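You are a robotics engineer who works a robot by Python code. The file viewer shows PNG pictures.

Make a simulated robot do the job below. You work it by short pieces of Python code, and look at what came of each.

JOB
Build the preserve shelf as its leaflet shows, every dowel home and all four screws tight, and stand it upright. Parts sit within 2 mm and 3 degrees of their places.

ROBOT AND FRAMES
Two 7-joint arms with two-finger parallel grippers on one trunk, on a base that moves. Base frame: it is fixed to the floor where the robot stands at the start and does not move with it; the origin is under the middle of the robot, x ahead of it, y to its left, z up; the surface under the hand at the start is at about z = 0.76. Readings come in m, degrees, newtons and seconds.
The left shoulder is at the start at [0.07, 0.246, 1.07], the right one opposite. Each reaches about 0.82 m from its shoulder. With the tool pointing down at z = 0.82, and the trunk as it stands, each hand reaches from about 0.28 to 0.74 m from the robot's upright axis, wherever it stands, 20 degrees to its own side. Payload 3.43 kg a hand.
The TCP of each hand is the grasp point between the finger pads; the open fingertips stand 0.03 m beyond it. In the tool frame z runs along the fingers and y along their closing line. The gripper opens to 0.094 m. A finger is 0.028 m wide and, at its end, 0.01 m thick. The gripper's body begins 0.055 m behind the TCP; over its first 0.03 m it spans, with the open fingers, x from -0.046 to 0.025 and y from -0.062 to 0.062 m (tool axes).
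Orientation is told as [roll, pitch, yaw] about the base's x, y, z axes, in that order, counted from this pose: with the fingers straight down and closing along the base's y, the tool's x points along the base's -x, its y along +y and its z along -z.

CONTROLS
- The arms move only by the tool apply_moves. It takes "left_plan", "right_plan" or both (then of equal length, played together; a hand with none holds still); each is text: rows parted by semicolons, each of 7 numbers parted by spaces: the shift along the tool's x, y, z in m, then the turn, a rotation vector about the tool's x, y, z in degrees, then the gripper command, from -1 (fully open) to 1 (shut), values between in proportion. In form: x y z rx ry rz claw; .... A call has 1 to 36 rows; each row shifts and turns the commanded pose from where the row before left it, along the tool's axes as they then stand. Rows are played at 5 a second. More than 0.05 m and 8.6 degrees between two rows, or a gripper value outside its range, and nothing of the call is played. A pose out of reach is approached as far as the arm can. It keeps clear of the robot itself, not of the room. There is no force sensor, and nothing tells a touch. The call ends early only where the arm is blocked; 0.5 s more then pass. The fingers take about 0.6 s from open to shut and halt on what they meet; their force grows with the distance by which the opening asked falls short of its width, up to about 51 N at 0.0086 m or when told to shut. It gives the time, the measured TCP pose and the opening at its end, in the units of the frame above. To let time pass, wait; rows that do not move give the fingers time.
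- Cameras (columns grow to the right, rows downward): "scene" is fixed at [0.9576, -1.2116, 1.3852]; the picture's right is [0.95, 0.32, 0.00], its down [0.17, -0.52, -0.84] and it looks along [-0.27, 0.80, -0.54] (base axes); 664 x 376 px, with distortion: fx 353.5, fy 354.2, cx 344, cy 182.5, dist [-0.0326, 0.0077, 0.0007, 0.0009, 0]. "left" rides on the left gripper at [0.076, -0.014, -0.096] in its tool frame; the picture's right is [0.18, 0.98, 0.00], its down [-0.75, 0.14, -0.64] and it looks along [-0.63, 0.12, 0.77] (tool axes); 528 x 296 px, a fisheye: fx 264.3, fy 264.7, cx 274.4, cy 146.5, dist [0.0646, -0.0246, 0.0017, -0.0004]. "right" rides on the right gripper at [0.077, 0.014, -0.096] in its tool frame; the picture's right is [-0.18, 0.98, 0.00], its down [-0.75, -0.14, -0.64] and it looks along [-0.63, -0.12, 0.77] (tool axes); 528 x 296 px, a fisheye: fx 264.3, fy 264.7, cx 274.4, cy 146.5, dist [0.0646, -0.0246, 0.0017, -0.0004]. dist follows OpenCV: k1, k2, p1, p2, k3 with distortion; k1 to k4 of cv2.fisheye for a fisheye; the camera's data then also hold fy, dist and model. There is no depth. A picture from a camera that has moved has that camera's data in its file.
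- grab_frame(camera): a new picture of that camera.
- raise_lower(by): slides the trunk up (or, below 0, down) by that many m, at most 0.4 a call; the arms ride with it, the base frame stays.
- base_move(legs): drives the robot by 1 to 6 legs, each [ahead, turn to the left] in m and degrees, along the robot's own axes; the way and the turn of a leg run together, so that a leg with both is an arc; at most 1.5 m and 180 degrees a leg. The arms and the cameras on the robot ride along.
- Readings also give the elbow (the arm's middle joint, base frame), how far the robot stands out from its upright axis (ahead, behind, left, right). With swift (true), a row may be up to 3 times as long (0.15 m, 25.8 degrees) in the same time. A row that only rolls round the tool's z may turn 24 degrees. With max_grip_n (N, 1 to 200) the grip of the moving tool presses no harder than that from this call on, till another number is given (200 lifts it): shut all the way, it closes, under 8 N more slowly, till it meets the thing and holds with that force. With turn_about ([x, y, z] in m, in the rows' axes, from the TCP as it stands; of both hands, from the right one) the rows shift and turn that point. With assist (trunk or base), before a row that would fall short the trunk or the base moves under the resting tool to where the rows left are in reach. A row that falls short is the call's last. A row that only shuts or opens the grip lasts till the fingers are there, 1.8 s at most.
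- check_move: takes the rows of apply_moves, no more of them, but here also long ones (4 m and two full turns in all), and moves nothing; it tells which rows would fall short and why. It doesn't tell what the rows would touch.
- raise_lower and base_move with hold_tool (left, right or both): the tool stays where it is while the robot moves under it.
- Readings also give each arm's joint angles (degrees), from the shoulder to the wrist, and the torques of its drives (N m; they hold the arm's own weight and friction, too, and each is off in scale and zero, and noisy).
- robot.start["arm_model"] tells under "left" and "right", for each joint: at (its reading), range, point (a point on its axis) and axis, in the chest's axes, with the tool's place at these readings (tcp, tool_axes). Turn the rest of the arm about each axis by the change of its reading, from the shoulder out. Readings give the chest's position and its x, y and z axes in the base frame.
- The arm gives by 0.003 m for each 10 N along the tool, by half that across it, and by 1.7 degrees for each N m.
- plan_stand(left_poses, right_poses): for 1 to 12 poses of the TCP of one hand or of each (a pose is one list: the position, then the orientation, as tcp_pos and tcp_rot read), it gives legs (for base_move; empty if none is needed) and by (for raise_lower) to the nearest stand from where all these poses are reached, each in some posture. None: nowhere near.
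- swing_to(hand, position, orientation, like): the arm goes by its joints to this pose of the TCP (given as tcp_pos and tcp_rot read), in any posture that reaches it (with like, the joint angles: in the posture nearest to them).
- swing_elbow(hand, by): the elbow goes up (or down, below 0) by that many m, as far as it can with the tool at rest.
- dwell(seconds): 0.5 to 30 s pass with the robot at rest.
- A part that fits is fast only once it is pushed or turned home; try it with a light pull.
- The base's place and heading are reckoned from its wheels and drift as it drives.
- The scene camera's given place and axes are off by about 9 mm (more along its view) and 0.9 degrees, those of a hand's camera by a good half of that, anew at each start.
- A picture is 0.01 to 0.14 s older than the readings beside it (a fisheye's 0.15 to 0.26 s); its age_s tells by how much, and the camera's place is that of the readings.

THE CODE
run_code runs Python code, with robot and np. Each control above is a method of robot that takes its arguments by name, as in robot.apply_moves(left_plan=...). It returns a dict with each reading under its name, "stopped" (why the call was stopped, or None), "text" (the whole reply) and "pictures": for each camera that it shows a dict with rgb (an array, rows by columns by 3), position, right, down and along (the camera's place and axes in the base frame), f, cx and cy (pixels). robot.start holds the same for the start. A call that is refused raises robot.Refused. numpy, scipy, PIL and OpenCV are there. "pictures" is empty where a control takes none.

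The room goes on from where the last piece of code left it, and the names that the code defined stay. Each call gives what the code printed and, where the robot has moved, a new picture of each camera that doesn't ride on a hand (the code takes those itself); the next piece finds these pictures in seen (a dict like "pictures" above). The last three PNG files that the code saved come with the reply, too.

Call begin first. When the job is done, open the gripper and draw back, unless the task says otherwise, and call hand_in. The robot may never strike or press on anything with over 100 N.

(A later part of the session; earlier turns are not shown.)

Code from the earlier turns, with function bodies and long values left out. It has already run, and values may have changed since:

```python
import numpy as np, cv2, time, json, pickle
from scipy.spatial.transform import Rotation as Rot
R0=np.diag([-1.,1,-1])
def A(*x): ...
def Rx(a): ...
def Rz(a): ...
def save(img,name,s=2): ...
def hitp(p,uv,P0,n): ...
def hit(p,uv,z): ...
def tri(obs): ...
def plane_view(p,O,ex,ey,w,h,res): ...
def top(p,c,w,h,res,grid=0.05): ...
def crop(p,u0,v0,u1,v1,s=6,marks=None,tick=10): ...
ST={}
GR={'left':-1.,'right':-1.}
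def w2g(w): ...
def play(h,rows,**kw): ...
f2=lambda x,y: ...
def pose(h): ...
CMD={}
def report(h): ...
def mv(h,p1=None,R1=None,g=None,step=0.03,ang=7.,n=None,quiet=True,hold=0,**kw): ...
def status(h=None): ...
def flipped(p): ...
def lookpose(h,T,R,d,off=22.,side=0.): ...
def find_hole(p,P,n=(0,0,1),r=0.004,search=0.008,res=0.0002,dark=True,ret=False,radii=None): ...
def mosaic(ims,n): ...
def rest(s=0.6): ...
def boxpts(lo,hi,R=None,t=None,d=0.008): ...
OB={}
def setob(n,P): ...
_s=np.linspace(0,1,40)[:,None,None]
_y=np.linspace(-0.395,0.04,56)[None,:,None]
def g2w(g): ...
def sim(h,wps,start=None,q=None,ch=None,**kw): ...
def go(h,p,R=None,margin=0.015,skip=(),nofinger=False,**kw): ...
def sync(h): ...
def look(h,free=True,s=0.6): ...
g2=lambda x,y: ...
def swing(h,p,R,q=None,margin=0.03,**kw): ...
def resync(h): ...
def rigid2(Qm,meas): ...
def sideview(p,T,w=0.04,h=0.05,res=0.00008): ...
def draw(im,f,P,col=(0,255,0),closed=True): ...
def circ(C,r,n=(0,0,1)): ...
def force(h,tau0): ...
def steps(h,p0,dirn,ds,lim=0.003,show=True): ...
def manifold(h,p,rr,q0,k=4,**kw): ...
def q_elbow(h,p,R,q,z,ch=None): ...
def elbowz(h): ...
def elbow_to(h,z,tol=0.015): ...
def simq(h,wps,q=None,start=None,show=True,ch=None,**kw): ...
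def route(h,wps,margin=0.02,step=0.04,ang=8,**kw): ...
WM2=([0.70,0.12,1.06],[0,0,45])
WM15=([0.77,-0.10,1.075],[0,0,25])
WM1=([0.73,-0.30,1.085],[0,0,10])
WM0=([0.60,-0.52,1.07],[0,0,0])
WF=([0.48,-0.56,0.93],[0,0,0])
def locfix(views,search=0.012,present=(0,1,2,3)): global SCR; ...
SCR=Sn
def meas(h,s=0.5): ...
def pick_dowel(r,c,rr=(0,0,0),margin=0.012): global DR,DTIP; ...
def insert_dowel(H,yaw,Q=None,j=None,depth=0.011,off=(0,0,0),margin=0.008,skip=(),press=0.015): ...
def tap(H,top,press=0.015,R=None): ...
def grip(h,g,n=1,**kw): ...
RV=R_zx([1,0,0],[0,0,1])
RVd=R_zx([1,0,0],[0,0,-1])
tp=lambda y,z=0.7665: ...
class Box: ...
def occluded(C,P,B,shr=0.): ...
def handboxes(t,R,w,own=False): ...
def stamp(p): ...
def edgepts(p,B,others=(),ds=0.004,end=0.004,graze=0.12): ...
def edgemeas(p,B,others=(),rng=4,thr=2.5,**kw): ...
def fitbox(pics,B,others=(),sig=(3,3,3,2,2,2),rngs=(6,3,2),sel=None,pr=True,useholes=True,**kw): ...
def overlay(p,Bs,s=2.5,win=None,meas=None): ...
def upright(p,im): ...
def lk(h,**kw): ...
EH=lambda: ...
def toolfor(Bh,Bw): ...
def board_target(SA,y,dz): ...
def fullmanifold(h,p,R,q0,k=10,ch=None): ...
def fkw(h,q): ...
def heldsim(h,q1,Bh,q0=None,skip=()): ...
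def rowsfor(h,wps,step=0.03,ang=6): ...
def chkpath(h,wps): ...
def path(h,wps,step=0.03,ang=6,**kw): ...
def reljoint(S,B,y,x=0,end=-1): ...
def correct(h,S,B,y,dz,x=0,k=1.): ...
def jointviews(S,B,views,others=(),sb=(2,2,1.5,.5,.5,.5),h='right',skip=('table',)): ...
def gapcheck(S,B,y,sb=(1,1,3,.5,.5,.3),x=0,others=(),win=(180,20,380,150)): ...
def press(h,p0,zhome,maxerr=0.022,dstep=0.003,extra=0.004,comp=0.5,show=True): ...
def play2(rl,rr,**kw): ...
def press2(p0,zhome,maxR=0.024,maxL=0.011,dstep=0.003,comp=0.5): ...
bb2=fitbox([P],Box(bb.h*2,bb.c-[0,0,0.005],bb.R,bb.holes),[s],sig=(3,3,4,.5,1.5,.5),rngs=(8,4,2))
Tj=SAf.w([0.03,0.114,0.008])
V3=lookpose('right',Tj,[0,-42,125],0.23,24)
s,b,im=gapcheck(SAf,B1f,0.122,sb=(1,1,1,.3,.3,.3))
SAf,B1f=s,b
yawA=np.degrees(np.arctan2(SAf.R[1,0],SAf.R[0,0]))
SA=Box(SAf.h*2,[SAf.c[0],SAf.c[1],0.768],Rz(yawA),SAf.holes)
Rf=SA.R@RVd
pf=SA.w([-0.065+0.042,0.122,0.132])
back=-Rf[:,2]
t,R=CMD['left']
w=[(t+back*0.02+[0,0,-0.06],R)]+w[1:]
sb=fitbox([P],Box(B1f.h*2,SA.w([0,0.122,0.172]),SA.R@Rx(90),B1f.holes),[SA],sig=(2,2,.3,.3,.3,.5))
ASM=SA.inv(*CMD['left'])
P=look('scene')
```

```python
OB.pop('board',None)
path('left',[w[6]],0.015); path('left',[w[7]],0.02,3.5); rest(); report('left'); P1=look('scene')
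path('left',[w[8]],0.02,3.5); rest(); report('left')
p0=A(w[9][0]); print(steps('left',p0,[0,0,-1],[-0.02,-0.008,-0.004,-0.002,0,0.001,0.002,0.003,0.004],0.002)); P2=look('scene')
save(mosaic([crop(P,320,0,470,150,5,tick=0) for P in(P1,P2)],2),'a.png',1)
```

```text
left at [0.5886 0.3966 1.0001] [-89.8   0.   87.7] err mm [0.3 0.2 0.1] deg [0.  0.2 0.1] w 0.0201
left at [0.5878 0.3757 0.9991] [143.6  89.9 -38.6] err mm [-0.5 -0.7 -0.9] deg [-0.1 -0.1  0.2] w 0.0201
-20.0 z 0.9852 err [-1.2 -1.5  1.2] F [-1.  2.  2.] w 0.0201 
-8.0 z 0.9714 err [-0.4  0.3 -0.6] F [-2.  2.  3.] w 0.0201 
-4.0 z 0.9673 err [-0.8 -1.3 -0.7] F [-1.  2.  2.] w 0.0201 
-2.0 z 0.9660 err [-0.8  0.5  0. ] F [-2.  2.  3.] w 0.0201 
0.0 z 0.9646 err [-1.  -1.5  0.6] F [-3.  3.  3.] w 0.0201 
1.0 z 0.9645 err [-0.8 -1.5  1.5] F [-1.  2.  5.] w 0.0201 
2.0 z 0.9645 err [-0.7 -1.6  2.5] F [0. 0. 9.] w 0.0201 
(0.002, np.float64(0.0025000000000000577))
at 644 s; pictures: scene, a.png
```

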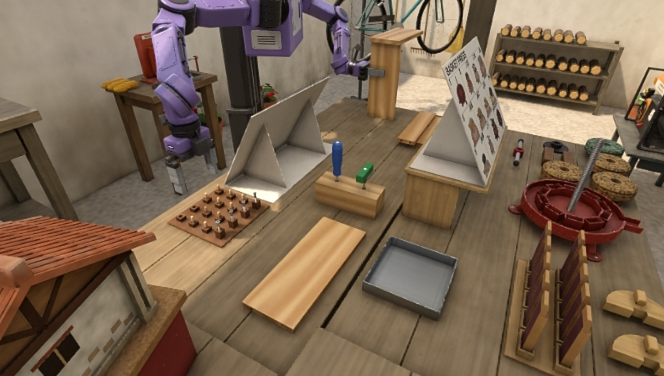

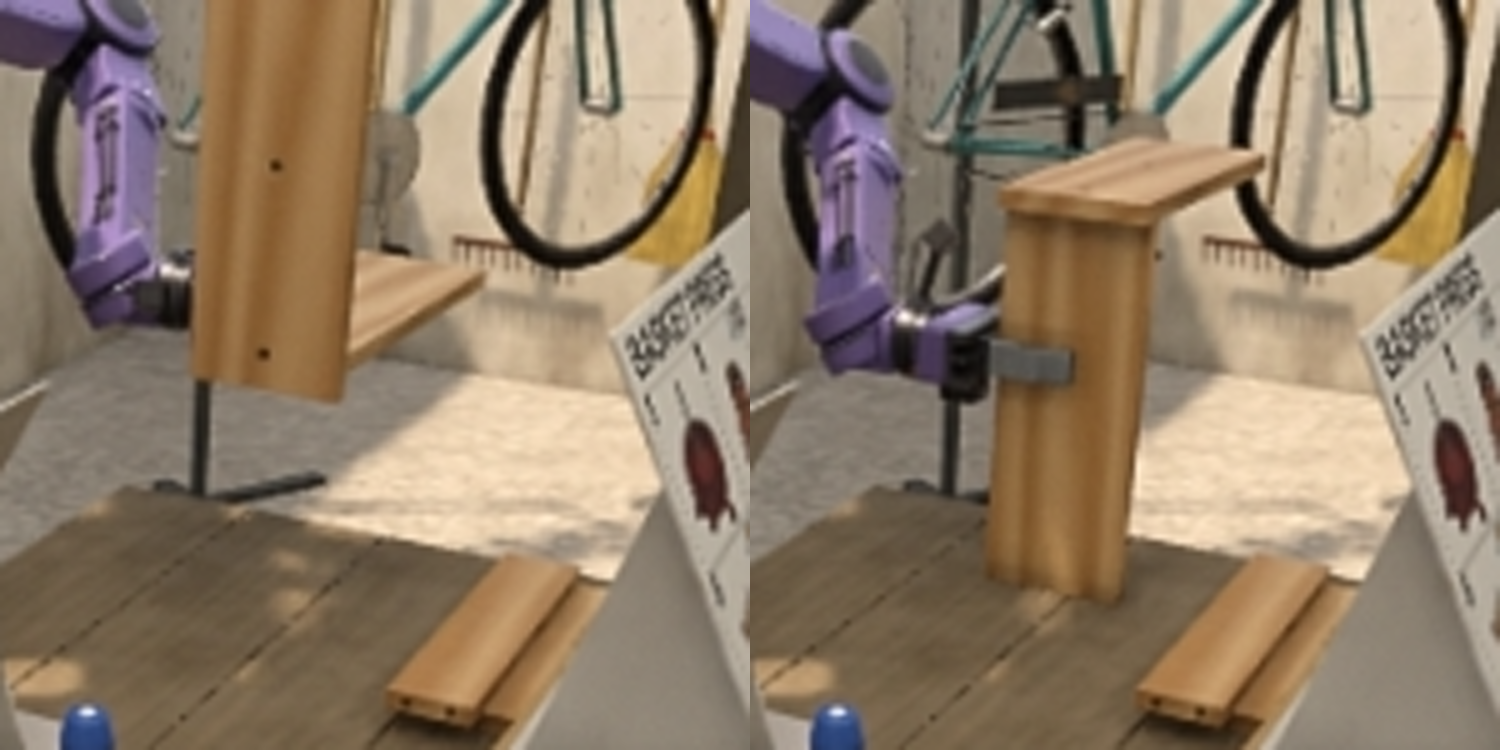

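```python
SA=ASM.tf(*CMD['left']); SA.c[2]=1.096; print(SA)
def asmbox(SA,y): return Box([0.13,0.328,0.016],SA.w([0,y,0.172]),SA.R@Rx(90),EH())
setob('asm',np.vstack([SA.pts(),asmbox(SA,0.122).pts()]))
S=SCR[3].copy()
go('right',S+[-0.03,0,0.045],[0,0,0],g=w2g(0.03),skip=('table',)); P0=look('right')
go('right',S+[0,0,0.045],[0,0,0],skip=('table',)); look('right')
go('right',S+[0,0,0.022],[0,0,0],step=0.012,skip=('table',)); P1=look('right')
o=find_hole(P1,S,r=0.0019,search=0.004,res=0.0001,ret=True); print((o['P']-S)*1e3,o['r'],o['e'])
im0=plane_view(P0,S,[0,-1,0],[-1,0,0],0.016,0.016,0.00003); im1=plane_view(P1,S,[0,-1,0],[-1,0,0],0.016,0.016,0.00003)
im2,f=sideview(P1,S-[0,0,0.012],0.03,0.04,0.000075); draw(im2,f,circ(S,0.005))
save(mosaic([im0,im1,im2],3),'a.png',1)
```

```text
Box c=[ 616.4  497.3 1096. ] mm R=[180.     0.    -2.41]
[-0.5255  0.0366  0.    ] 0.001950604677500455 7.737334253657542e-05
at 650 s; pictures: scene, a.png
```

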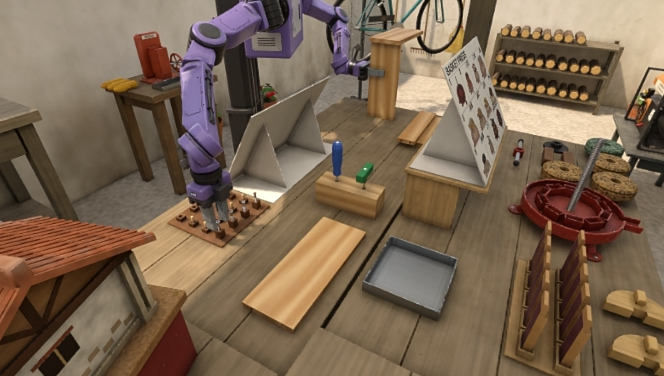

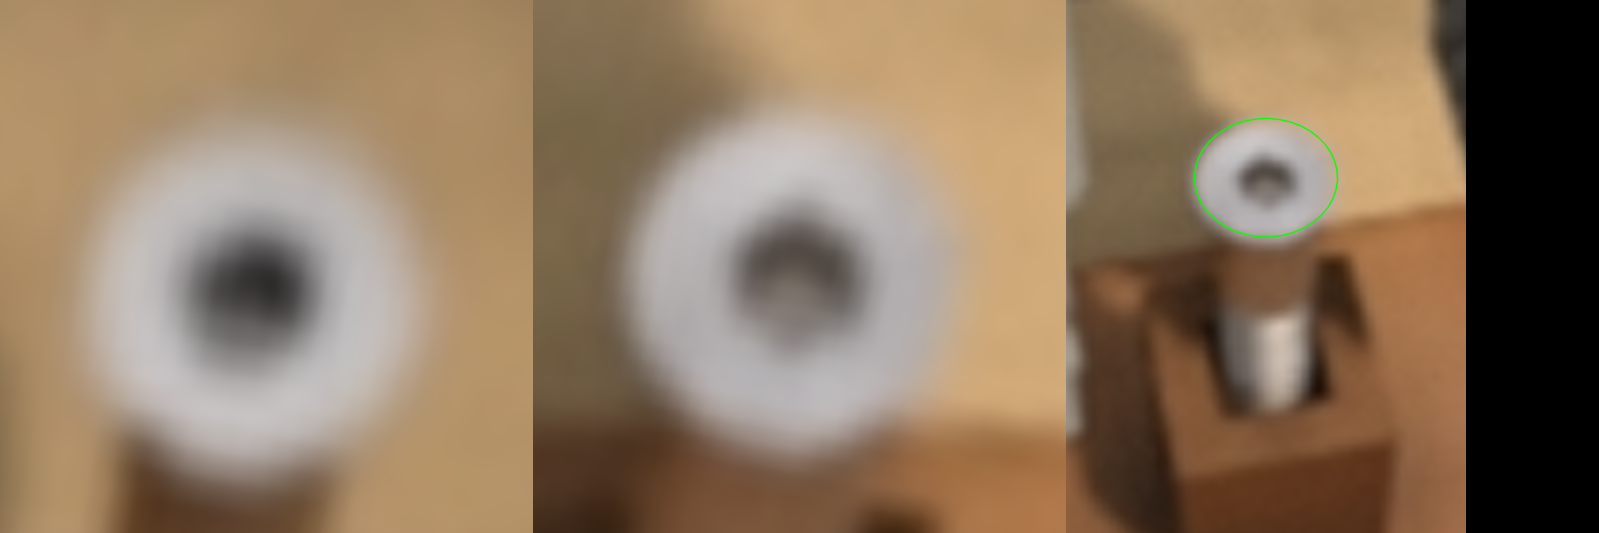

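```python
S=o['P'].copy(); mv('right',S+[0,0,0.022]); print(grip('right',1,2)); P2=look('right',free=False); report('right')
mv('right',S+[0,0,0.055],step=0.006); mv('right',S+[0,0,0.10]); P3=look('right'); print(ST['right_width'])
ims=[]
t,R=P3['tool']; im,f=sideview(P3,t+R@A(0,0,0.055),0.03,0.04,0.000075)
for z in(0.072,0.05): draw(im,f,circ(t+R@A(0,0,z),0.0035))
save(mosaic([crop(P2,220,40,320,150,5)[::-1,::-1],crop(P3,220,40,320,150,5)[::-1,::-1],im],3),'a.png',1)
```

```text
0.0082
right at [ 0.5484 -0.5823  0.838 ] [0.  0.  0.1] err mm [0.4 0.3 0. ] deg [0.  0.  0.1] w 0.0082
0.0082
at 655 s; pictures: scene, a.png
```

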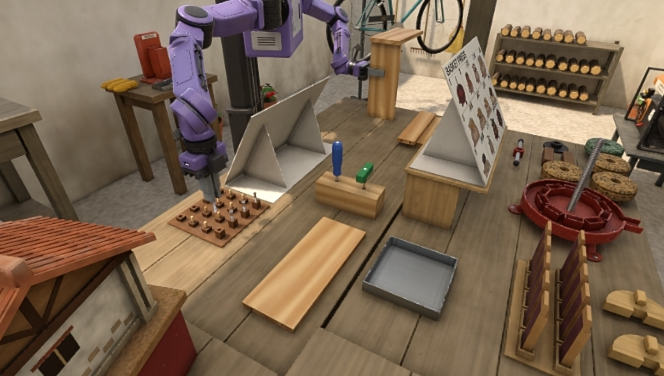

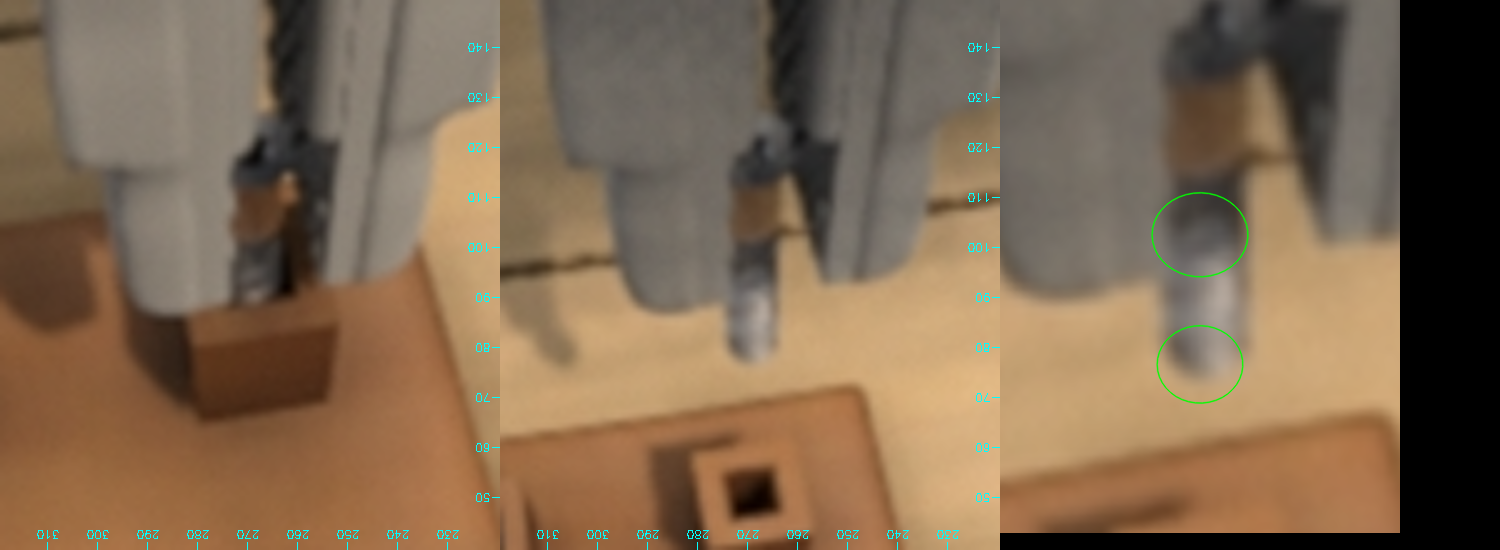

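```python
STIP=A(0,0,0.072)
Hs=SA.w([0,0.122,-0.008]); print(Hs)
w=[(A(0.55,-0.57,0.98),[0,0,0],1.29),WM0+(1.28,),WM1+(1.22,),WM15,([0.70,0.12,1.12],[0,0,45],1.33),([0.66,0.22,1.24],[0,0,60]),(Hs+[0,0,0.072+0.04],[0,0,60])]
print(simq('right',w,show=False)); route('right',w); P=lk('right'); status('right')
SAo=Box(SA.h*2,SA.c,SA.R,[(A(0,y,-0.008),(0,0,-1),0.0036) for y in(0.122,-0.018)])
sf=fitbox([P],SAo,[],sig=(4,4,.7,1,.5,2),rngs=(8,4,2)); print(sf,sf.w([0,0.122,-0.008]))
o=find_hole(P,sf.w([0,0.122,-0.008]),search=0.005,ret=True); print(o['P'],o['r'],o['e'])
save(upright(P,overlay(P,[sf],2.5)),'a.png',1); save(o['im'],'b.png',1.5)
```

```text
[0.6113 0.3754 1.104 ]
((0.082, 'finger/asm', 0, 1.0), 0, np.float64(17.54383432416205))
right [0.6102 0.3764 1.213 ] [-0.1  0.1 60.2] w 0.0082 q [123.7, 5.5, 75.1, 72.8, -19.1, -110.4, 62.8] el [0.5707 0.0452 1.3819]
chest [0.1809 0.1375 1.2291] base [0.1978, 0.1089, 15.8]
fit dx [-2.13 -0.37  0.04 -0.54 -0.03  0.09] sd [0.09 0.15 0.68 0.33 0.47 0.06] n 80 holes 0 med 0.07
Box c=[ 614.3  497.  1096. ] mm R=[179.46  -0.05  -2.32] [0.6094 0.3751 1.1052]
[0.6095 0.3754 1.1052] 0.004895555229747734 0.00015545567354316694
at 672 s; pictures: scene, a.png, b.png
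```

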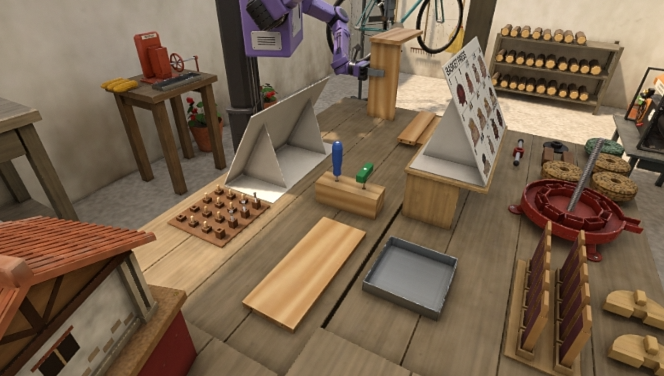

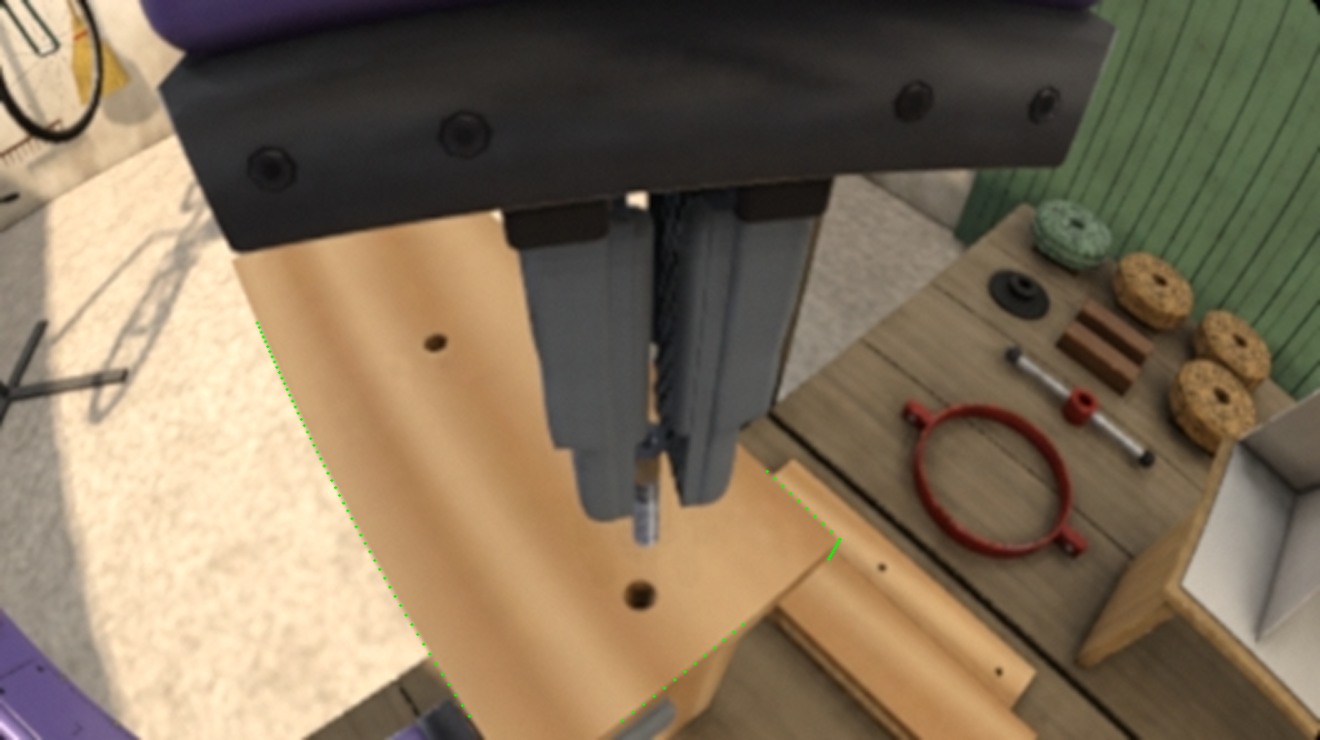

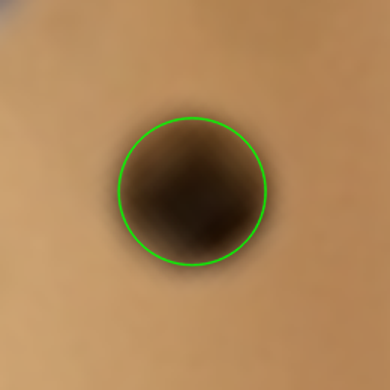

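```python
def anchor(h):
    swing(h,*CMD[h],q=A(ST[h+'_joint angles']),margin=-1)
anchor('right'); P=lk('right'); report('right')
SAo.holes=[(A(0,y,-0.008),(0,0,-1),0.005) for y in(0.122,-0.018)]; sf.holes=SAo.holes
sf=fitbox([P],sf,[],sig=(2,2,.7,1,.5,1),rngs=(4,2)); print(sf,sf.w([0,0.122,-0.008]))
o=find_hole(P,A(*sf.w([0,0.122,-0.008])[:2],1.1043),r=0.005,search=0.004); print(o['P'],o['r'],o['e'])
t,R=P['tool']; im,f=sideview(P,t+R@A(0,0,0.07),0.03,0.04,0.000075)
for z in(0.069,0.05): draw(im,f,circ(t+R@A(0,0,z),0.0035))
draw(im,f,circ(o['P'],0.005)); save(im,'a.png',1)
```

```text
right at [0.6107 0.3752 1.2146] [-0.1  0.2 60. ] err mm [-0.4 -0.4 -1. ] deg [-0.2  0.  -0.1] w 0.0082
fit dx [ 0.45 -0.16 -0.2   0.31  0.19 -0.08] sd [0.06 0.11 0.19 0.17 0.42 0.05] n 77 holes 2 med 0.08
Box c=[ 614.8  496.8 1095.8] mm R=[179.76   0.15  -2.4 ] [0.6097 0.3749 1.1043]
[0.6099 0.3751 1.1043] 0.0048470091087607975 0.00011859405122033984
at 674 s; pictures: scene, a.png
```

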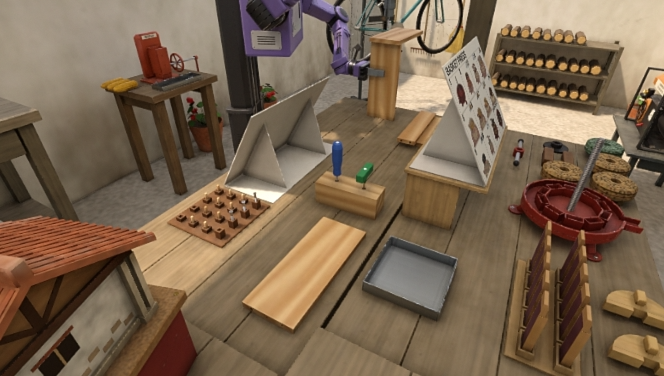

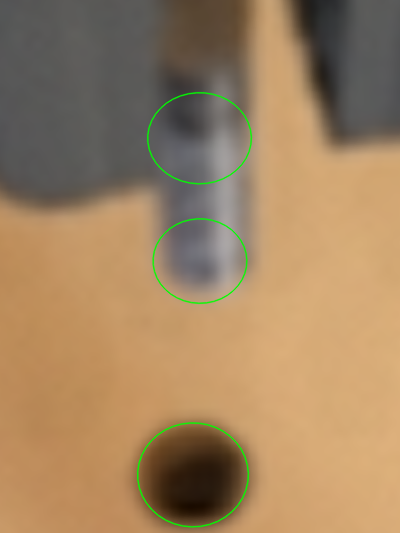

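```python
Hs=o['P']; STIP=A(0,-0.00045,0.072); R=CMD['right'][1]; p0=Hs-R@STIP
mv('right',p0+[0,0,0.003],step=0.01); rest()
print(steps('right',p0,[0,0,-1],np.arange(0,0.0341,0.002),0.0028))
P=lk('right',free=False); save(crop(P,200,30,340,170,5)[::-1,::-1],'a.png',1)
```

```text
0.0 z 1.1764 err [-0.2  0.3  0.1] F [0. 3. 0.] w 0.0082 
2.0 z 1.1752 err [-1.  -1.   0.9] F [-0.  2. -0.] w 0.0082 
4.0 z 1.1717 err [ 0.7  0.7 -0.6] F [0. 1. 0.] w 0.0082 
6.0 z 1.1699 err [-1.   0.8 -0.4] F [-0.  1.  1.] w 0.0082 
8.0 z 1.1682 err [-1.1  1.6 -0.1] F [-3. -0.  1.] w 0.0082 
10.0 z 1.1667 err [0.  0.2 0.4] F [-1.  2.  1.] w 0.0082 
12.0 z 1.1646 err [ 0.3 -0.1  0.3] F [-1.  3.  1.] w 0.0082 
14.0 z 1.1629 err [ 0.3 -0.2  0.6] F [-2. -1.  3.] w 0.0082 
16.0 z 1.1591 err [ 1.   0.9 -1.2] F [ 0.  3. -1.] w 0.0082 
18.0 z 1.1581 err [ 1.4 -0.2 -0.2] F [-1.  1.  0.] w 0.0082 
20.0 z 1.1572 err [ 0.4 -0.9  0.9] F [-2. -1.  4.] w 0.0082 
22.0 z 1.1571 err [ 0.3 -1.   2.8] F [-2. -1.  7.] w 0.0082 
(np.float64(0.022), np.float64(0.0028003304477879354))
at 684 s; pictures: scene, a.png
```

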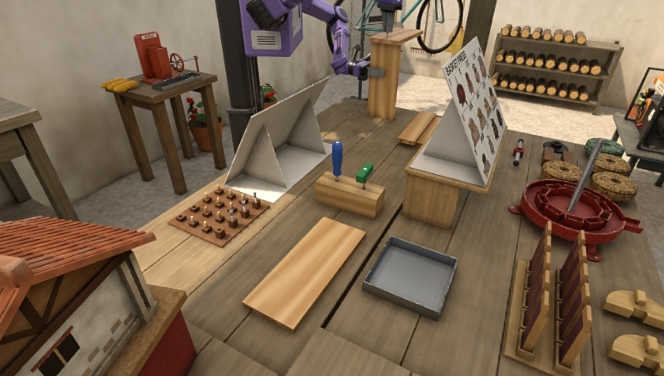

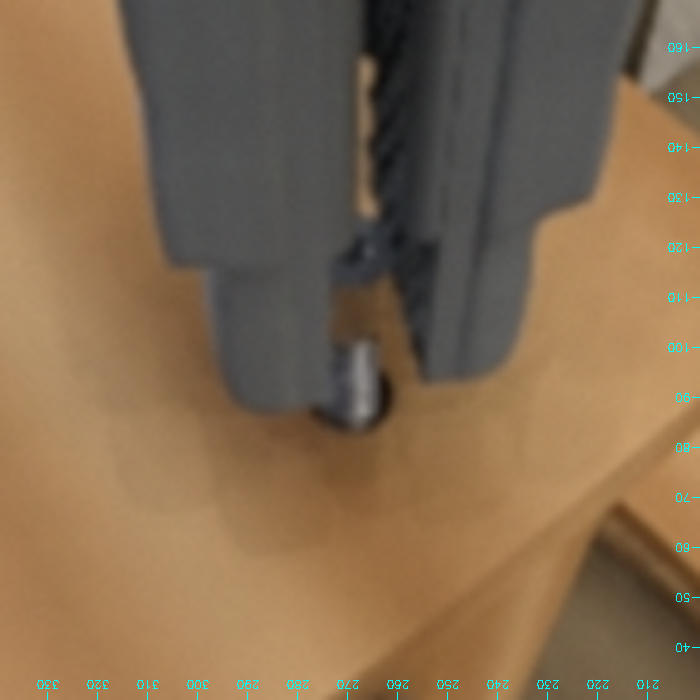

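```python
def roll(h,deg,feed=0.,per=8.,g=None,**kw):
    "turn about the tool's z (positive: clockwise seen along the fingers) while feeding along it"
    n=max(1,int(np.ceil(abs(deg)/per))); g=GR[h] if g is None else g; GR[h]=g
    r=play(h,[[0,0,feed/n,0,0,deg/n,g]]*n,**kw); t,R=CMD[h]; CMD[h]=(t+R[:,2]*feed,R@Rz(deg))
    if r['stopped']: sync(h)
    return r
def rline(h,tag=''):
    t,R=pose(h); e=(t-CMD[h][0])*1e3; ea=Rot.from_matrix(CMD[h][1].T@R).as_rotvec(degrees=True)
    print(tag,'z %.4f'%t[2],'err',np.round(e,1),'ang',np.round(ea,1),'j7',ST[h+'_joint angles'][6],'t7',ST[h+'_joint torques'][6],'w',ST[h+'_width'])
rline('right'); print([l for l in ST['text'].split('\n') if 'allow' in l])
for i in range(3): roll('right',32,0.0003); rline('right')
```

```text
z 1.1570 err [ 0.3 -1.1  2.7] ang [-0.   0.   0.1] j7 57.2 t7 0.04 w 0.0082
["right joints allow a turn about the tool's z of: [140.0, -280.0]"]
 z 1.1570 err [ 1.3 -1.3  3. ] ang [-0.3 -0.4 -0.4] j7 83.9 t7 0.21 w 0.0084
 z 1.1567 err [ 0.2 -0.6  3. ] ang [-0.2  0.1 -0.6] j7 109.2 t7 0.18 w 0.0083
 z 1.1562 err [ 0.2 -0.7  2.8] ang [-0.2 -0.1 -0.5] j7 134.7 t7 0.15 w 0.0084
at 688 s; pictures: scene
```

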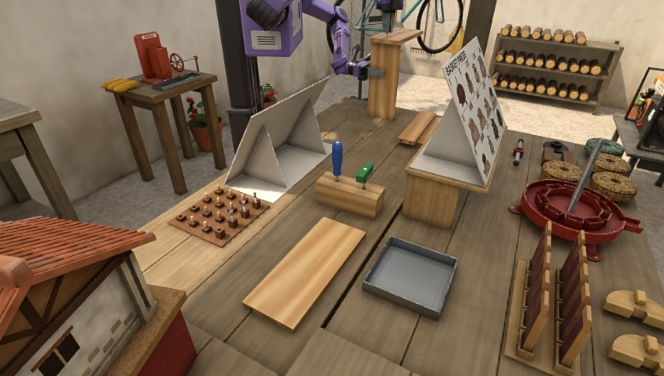

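```python
status('right')
t,R=CMD['right']; mv('right',t+[0,0,0.0025]); grip('right',w2g(0.026),2); P=lk('right'); t,R=CMD['right']
w=[(t,R@Rz(-a)) for a in(60,120,180,240,300,360)]+[(t,R@Rz(-a)) for a in(300,240,180,120,60,0)]
simq('right',w,skip=(),nofinger=True); print(chkpath('right',w[:6]))
Hh=A(*Hs[:2],1.1562-0.022); o=find_hole(P,Hh,r=0.0019,search=0.004,res=0.0001,ret=True); print((o['P']-Hh)*1e3,o['r'],o['e'])
save(plane_view(P,Hh,[0,-1,0],[-1,0,0],0.016,0.016,0.00003),'a.png',1)
```

```text
right [0.6097 0.3747 1.1562] [  0.1  -0.1 -35.4] w 0.0084 q [138.7, -4.3, 47.3, 78.8, -4.3, -83.6, 134.7] el [0.5156 0.0654 1.4289]
chest [0.1799 0.1385 1.2297] base [0.1978, 0.1089, 15.8]
[0.61  0.375 1.156] (0.105, 'body/asm', 0, 1.0) 0.0 [129.   3.  60.  79. -18. -92.  87.]  el [0.55 0.05 1.4 ]
[0.61  0.375 1.156] (0.105, 'body/asm', 0, 1.0) 0.0 [ 119.    7.   74.   79.  -28. -102.   38.]  el [0.59 0.04 1.36]
[0.61  0.375 1.156] (0.105, 'body/asm', 0, 1.0) 0.0 [ 108.    9.   87.   79.  -35. -114.  -12.]  el [0.6  0.04 1.32]
[0.61  0.375 1.156] (0.105, 'body/asm', 0, 1.0) 0.0 [  97.    8.  100.   79.  -39. -128.  -62.]  el [0.61 0.05 1.27]
[0.61  0.375 1.156] (0.105, 'body/asm', 0, 1.0) 0.0 [  87.    5.  113.   79.  -40. -145. -110.]  el [0.61 0.06 1.23]
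[0.61  0.375 1.156] (0.105, 'body/asm', 0, 1.0) 0.0001 [  81.    2.  121.   79.  -34. -163. -157.]  el [0.6  0.07 1.2 ]
[0.61  0.375 1.156] (0.105, 'body/asm', 0, 1.0) 0.0 [  89.    6.  110.   79.  -40. -141. -113.]  el [0.61 0.06 1.24]
[0.61  0.375 1.156] (0.105, 'body/asm', 0, 1.0) 0.0 [ 100.    9.   97.   79.  -38. -125.  -65.]  el [0.61 0.05 1.28]
[0.61  0.375 1.156] (0.105, 'body/asm', 0, 1.0) 0.0 [ 110.    9.   84.   79.  -34. -111.  -15.]  el [0.6  0.04 1.33]
[0.61  0.375 1.156] (0.105, 'body/asm', 0, 1.0) 0.0 [ 121.    6.   71.   79.  -26. -100.   36.]  el [0.58 0.04 1.37]
[0.61  0.375 1.156] (0.105, 'body/asm', 0, 1.0) 0.0 [131.   1.  58.  79. -15. -90.  85.]  el [0.55 0.05 1.41]
[0.61  0.375 1.156] (0.105, 'body/asm', 0, 1.0) 0.0 [141.  -6.  45.  79.  -1. -82. 133.]  el [0.5  0.07 1.44]
every row is in reach
[-0.7285 -0.4516  0.    ] 0.0018697453756171365 0.00012140990061295794
at 690 s; pictures: scene, a.png
```

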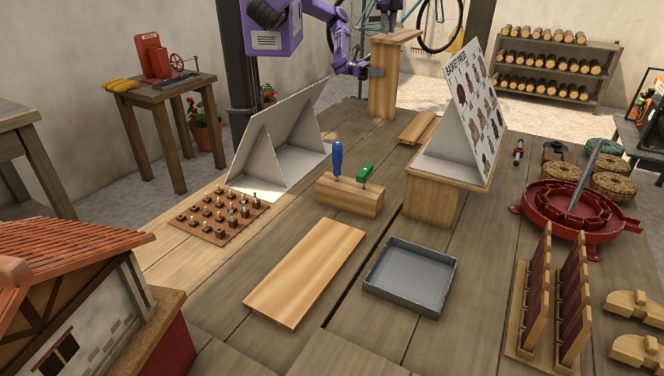

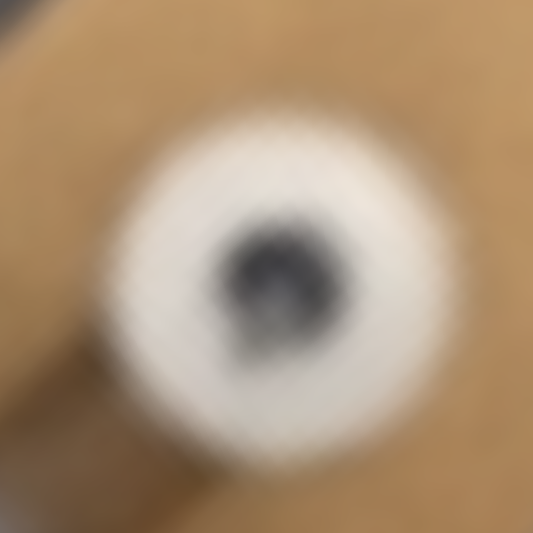

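```python
SCW={'P':o['P'].copy(),'hex':-35.4}
mv('right',CMD['right'][0]+[0,0,0.05]); 
route('right',[([0.66,0.24,1.23],[0,0,40]),([0.72,0.08,1.12],[0,0,45],1.30),([0.78,-0.12,1.08],[0,0,20])],g=-1)
KP=[]
for p,rr in[([0.79,-0.25,1.04],[0,0,-60]),([0.81,-0.27,1.02],[0,0,-90])]:
    print(sim('right',[(p,rr)])); go('right',p,rr); KP.append(lk('right'))
status('right'); save(mosaic([flipped(P) for P in KP],1),'a.png',2)
```

```text
((0.041, 'finger/driver', 0, 1.0), 0.0, array([ 119.,   97.,   64.,   89.,  -56., -114.,  115.]))
((0.025, 'finger/driver', 0, 1.0), 0.0, array([ 117.,   93.,   61.,   81.,  -57., -107.,  137.]))
right [ 0.8102 -0.269   1.0192] [ -0.2  -0.2 -90.1] w 0.0936 q [117.5, 93.3, 60.6, 81.9, -57.5, -106.7, 137.3] el [ 0.4789 -0.3166  1.2234]
chest [0.1795 0.1393 1.2302] base [0.1978, 0.1089, 15.8]
at 705 s; pictures: scene, a.png
```

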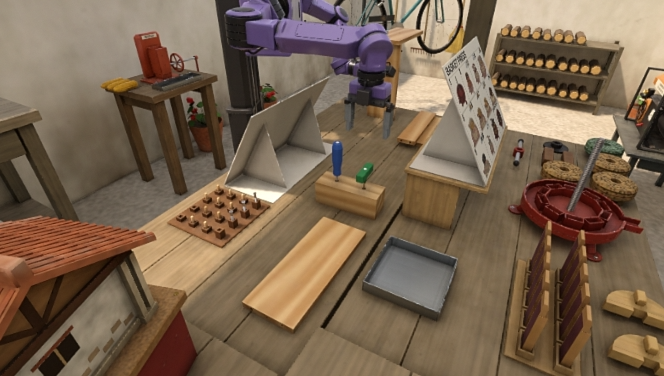

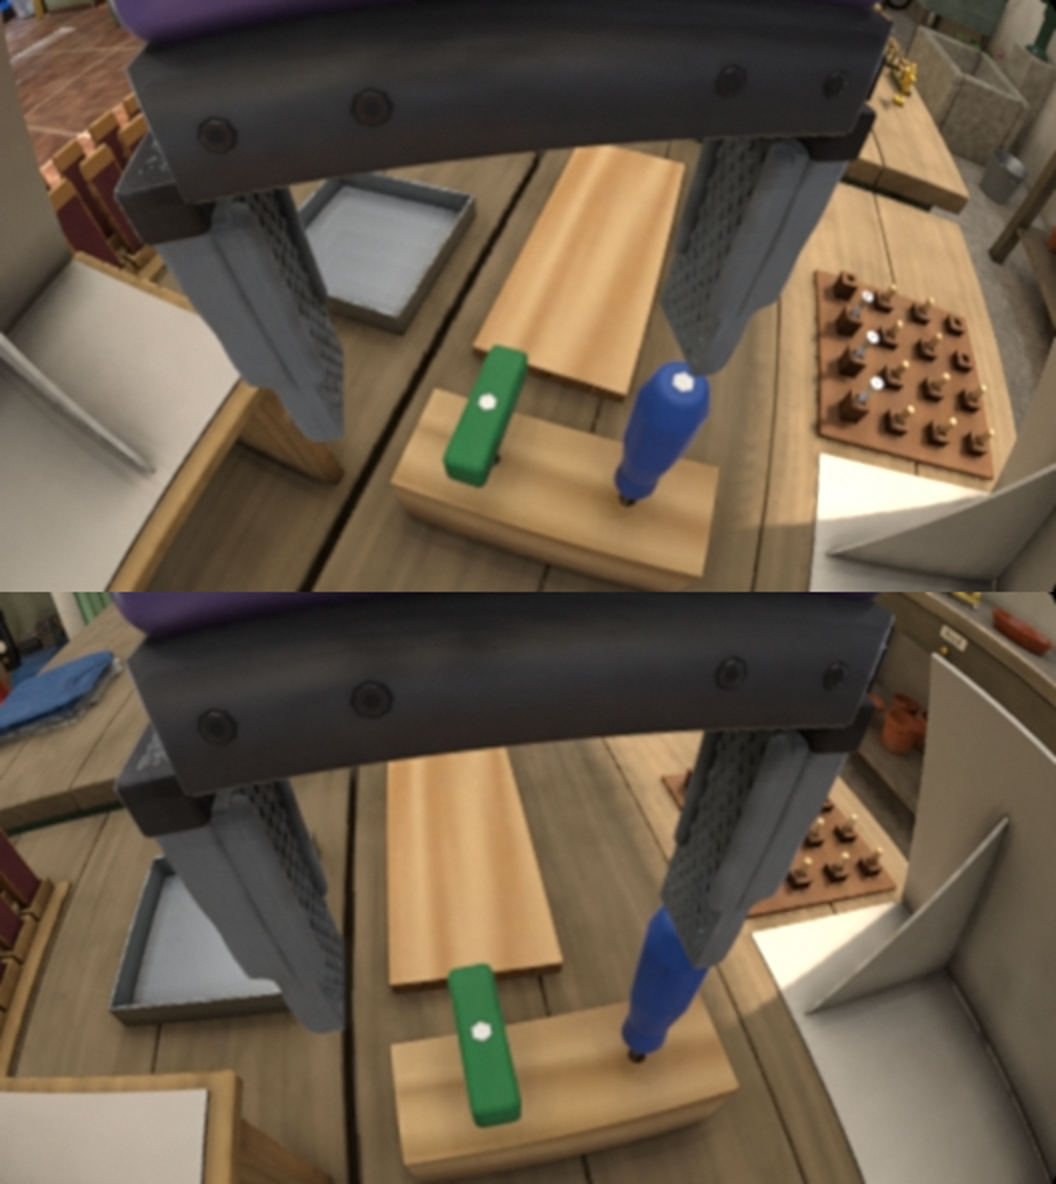

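```python
K,e=tri([(KP[0],f2(487.5,401.5)),(KP[1],g2(481.5,1031))]); print(K,e)
for nm,a,b in[('blk',(436,390),(391,1045)),('blk2',(718,467),(697,998)),('blk3',(392,483),(410,1167)),('blk4',(699,575),(738,1086)),('sdhole',(627,499),(637,1056))]: print(nm,tri([(KP[0],f2(*a)),(KP[1],g2(*b))]))
print('sd',hitp(KP[0],f2(683,381),[0,-0.293,0],[0,1,0]))
ims=[]
for P in KP:
    o=find_hole(P,K,r=0.0045,dark=False,search=0.004); print(o['P'],o['r']); ims.append(top(P,K,0.12,0.06,0.00012,grid=0.01))
save(mosaic(ims,1),'a.png',1)
```

```text
[ 0.8195 -0.2944  0.8963] [array([ 0.1, -0.3]), array([0. , 0.3])]
blk (array([ 0.8714, -0.328 ,  0.8235]), [array([ 0., -0.]), array([0., 0.])])
blk2 (array([ 0.6846, -0.3203,  0.8366]), [array([ 1.6, -3. ]), array([-0.1,  3.4])])
blk3 (array([ 0.865 , -0.2519,  0.8413]), [array([ 0.5, -0.7]), array([-0.1,  0.9])])
blk4 (array([ 0.6834, -0.2568,  0.8359]), [array([-0.1,  0.2]), array([-0. , -0.2])])
sdhole (array([ 0.7335, -0.2909,  0.8321]), [array([ 0.1, -0.3]), array([0. , 0.3])])
sd [ 0.7369 -0.293   0.9623]
[ 0.8197 -0.2947  0.8963] 0.004242954502930778
[ 0.8197 -0.2942  0.8963] 0.004224318208536566
at 705 s; pictures: a.png
```

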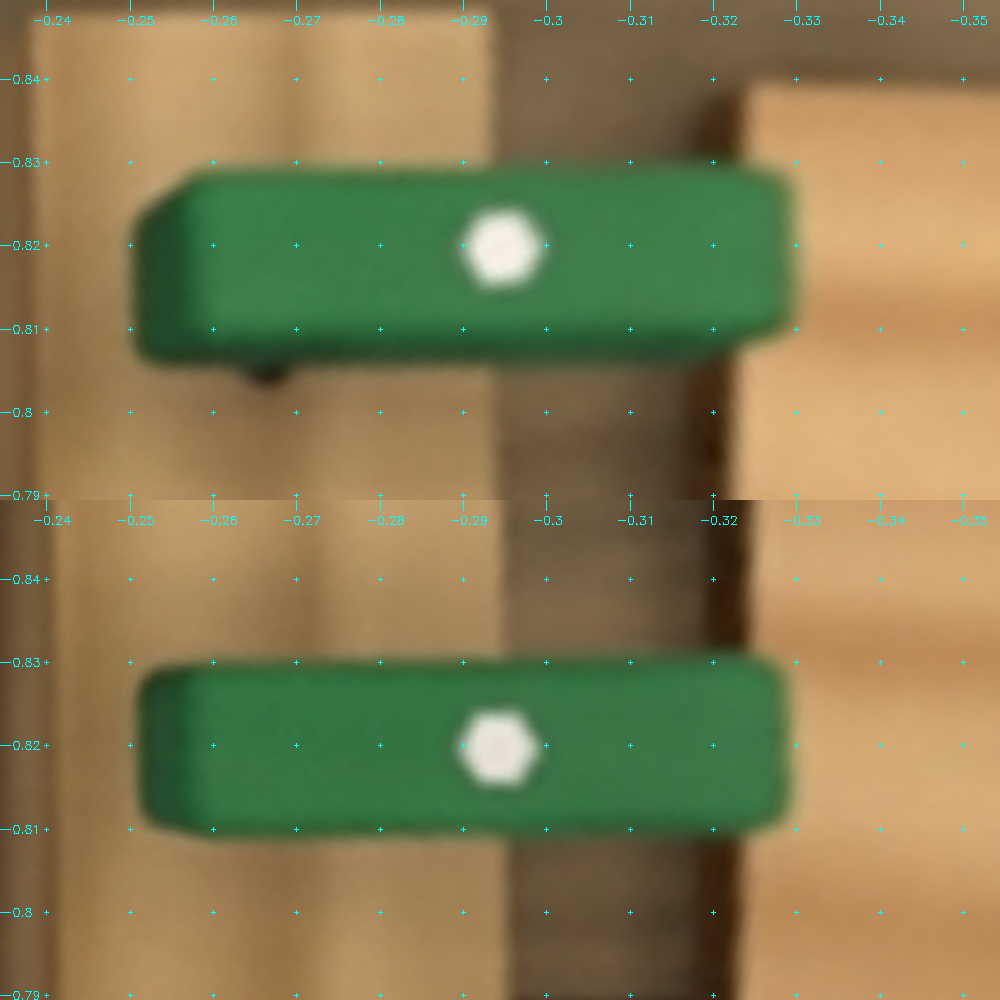

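```python
for nm,a,b in[('bench top',(243,378),(236,1073)),('plate',(227,345),(206,1091))]: print(nm,tri([(KP[0],f2(*a)),(KP[1],g2(*b))]))
print('support foot',hit(KP[0],f2(152,470),0.89),'leg',hit(KP[0],f2(338,482),0.76))
K=A(0.8197,-0.2944,0.8963)
setob('driver',boxpts([0.722,-0.307,0.84],[0.750,-0.279,0.963])); setob('block',boxpts([0.683,-0.325,0.76],[0.872,-0.255,0.836])); OB.pop('tkey',None)
setob('leaflet',np.vstack([(A(0.383,0,0.76)+_s*A(0.148,0,0.275)+np.clip(_y,-1,0.025)*A(0,1,0)).reshape(-1,3),(A(0.575,0,0.76)+_s*A(-0.06,0,0.23)+np.clip(_y,-0.33,-0.03)*A(0,1,0)).reshape(-1,3)]))
RK=Rz(180.5)@R0; pk=K+[0,0,-0.014]
w=[([0.80,-0.28,1.05],[0,0,0]),([0.80,-0.29,1.05],[0,0,90]),(K+[0,0,0.14],RK),(K+[0,0,0.05],RK),(pk,RK)]
simq('right',w,skip=('bench',)); print(chkpath('right',w))
```

```text
bench top (array([ 0.8782, -0.2331,  0.9989]), [array([-1.3, 15.2]), array([ -8.6, -20.2])])
plate (array([ 0.897 , -0.2405,  0.987 ]), [array([-2. ,  4.6]), array([-0.5, -7.1])])
support foot [ 0.9753 -0.1906  0.89  ] leg [ 0.9308 -0.2594  0.76  ]
[ 0.8  -0.28  1.05] (0.03, 'finger/driver', 0, 0.08) 0.0001 [ 123.   96.   62.   83.  -55. -116.   50.]  el [ 0.47 -0.32  1.22]
[ 0.8  -0.29  1.05] (0.057, 'finger/driver', 0, 0.75) 0.0001 [ 127.   96.   59.   82.  -56. -117.  -41.]  el [ 0.47 -0.32  1.21]
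[ 0.82  -0.294  1.036] (0.053, 'finger/driver', 0, 0.33) 0.0 [ 128.   92.   53.   75.  -56. -110. -137.]  el [ 0.48 -0.31  1.23]
[ 0.82  -0.294  0.946] (0.049, 'body/driver', 0, 1.0) 0.0 [ 119.   88.   43.   72.  -58.  -88. -148.]  el [ 0.5  -0.3   1.23]
[ 0.82  -0.294  0.882] (0.02, 'finger/block', 0, 1.0) 0.0 [ 109.   81.   38.   67.  -52.  -71. -157.]  el [ 0.52 -0.29  1.23]
every row is in reach
at 705 s; pictures: scene
```

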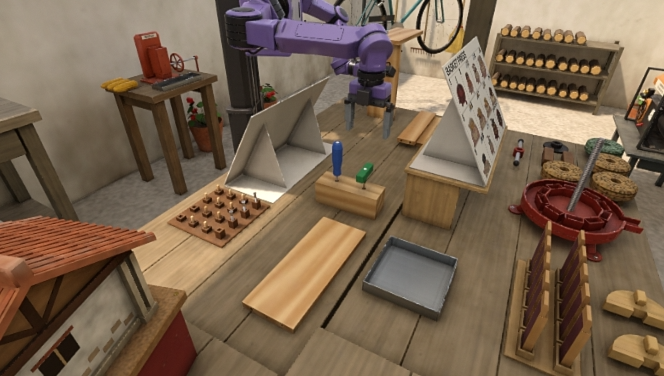

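```python
print(hit(KP[1],g2(236,1073),0.885))
setob('bench',np.vstack([boxpts([0.915,-0.285,0.76],[1.1,0.18,0.89]),boxpts([0.955,-0.27,0.89],[1.1,0.17,1.2])]))
w=[([0.79,-0.28,1.05],[0,0,0]),([0.79,-0.29,1.05],[0,0,90]),([0.80,-0.294,1.035],RK),(K+[0,0,0.06],RK)]
route('right',w,margin=0.015); anchor('right'); P=lk('right')
o=find_hole(P,K,r=0.0045,dark=False,search=0.004); print((o['P']-K)*1e3); K1=o['P']
go('right',K1+[0,0,0.025],RK,margin=0.012); P=lk('right'); o=find_hole(P,K1,r=0.0045,dark=False,search=0.004); print((o['P']-K)*1e3)
save(flipped(P),'a.png',2); status('right')
```

```text
[ 0.9393 -0.2942  0.885 ]
[-0.5939  0.0133  0.    ]
[-0.2561  0.1508  0.    ]
right [ 0.819  -0.2949  0.9222] [   0.1    0.1 -179.5] w 0.0936 q [121.1, 85.6, 35.0, 71.1, -56.6, -80.7, -150.9] el [ 0.5057 -0.3023  1.2298]
chest [0.1795 0.1393 1.2302] base [0.1978, 0.1089, 15.8]
at 718 s; pictures: scene, a.png
```

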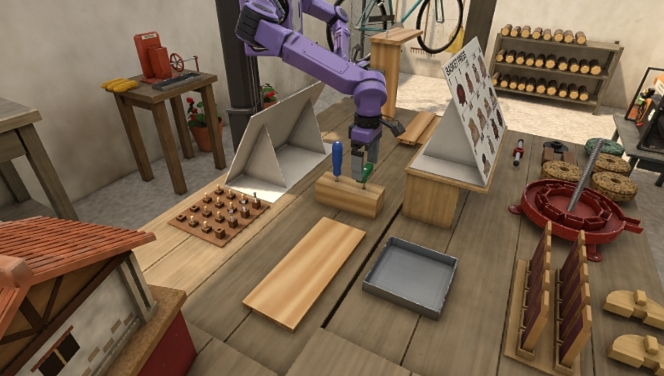

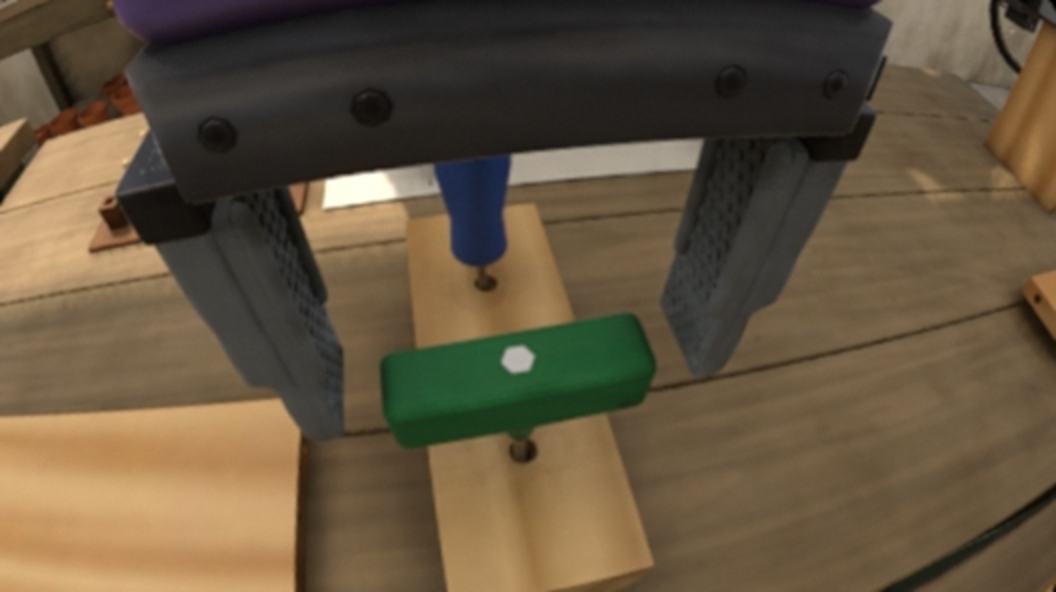

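```python
KH=o['P'].copy(); pk=KH+[0,0,-0.012]
go('right',pk,RK,margin=0.012,step=0.012); look('right'); print(grip('right',1,2)); P1=lk('right',free=False); report('right')
KEYHOME=CMD['right']
mv('right',pk+[0,0,0.09],step=0.008); P2=lk('right'); report('right')
mv('right',pk+[0,0,0.14],step=0.015); P3=lk('right')
save(mosaic([crop(P,190,10,350,200,3.3)[::-1,::-1] for P in(P1,P2,P3)],3),'a.png',1); PS=look('scene'); save(crop(PS,320,70,420,220,6,tick=0),'b.png',1)
```

```text
0.0778
right at [ 0.8187 -0.2934  0.8848] [  -0.1    0.3 -179.5] err mm [-0.7  1.   0.4] deg [ 0.1 -0.3 -0. ] w 0.0778
right at [ 0.8183 -0.2947  0.9741] [  -0.1    0.2 -179.5] err mm [-1.  -0.3 -0.2] deg [ 0.1 -0.2 -0. ] w 0.0778
at 728 s; pictures: scene, a.png, b.png
```

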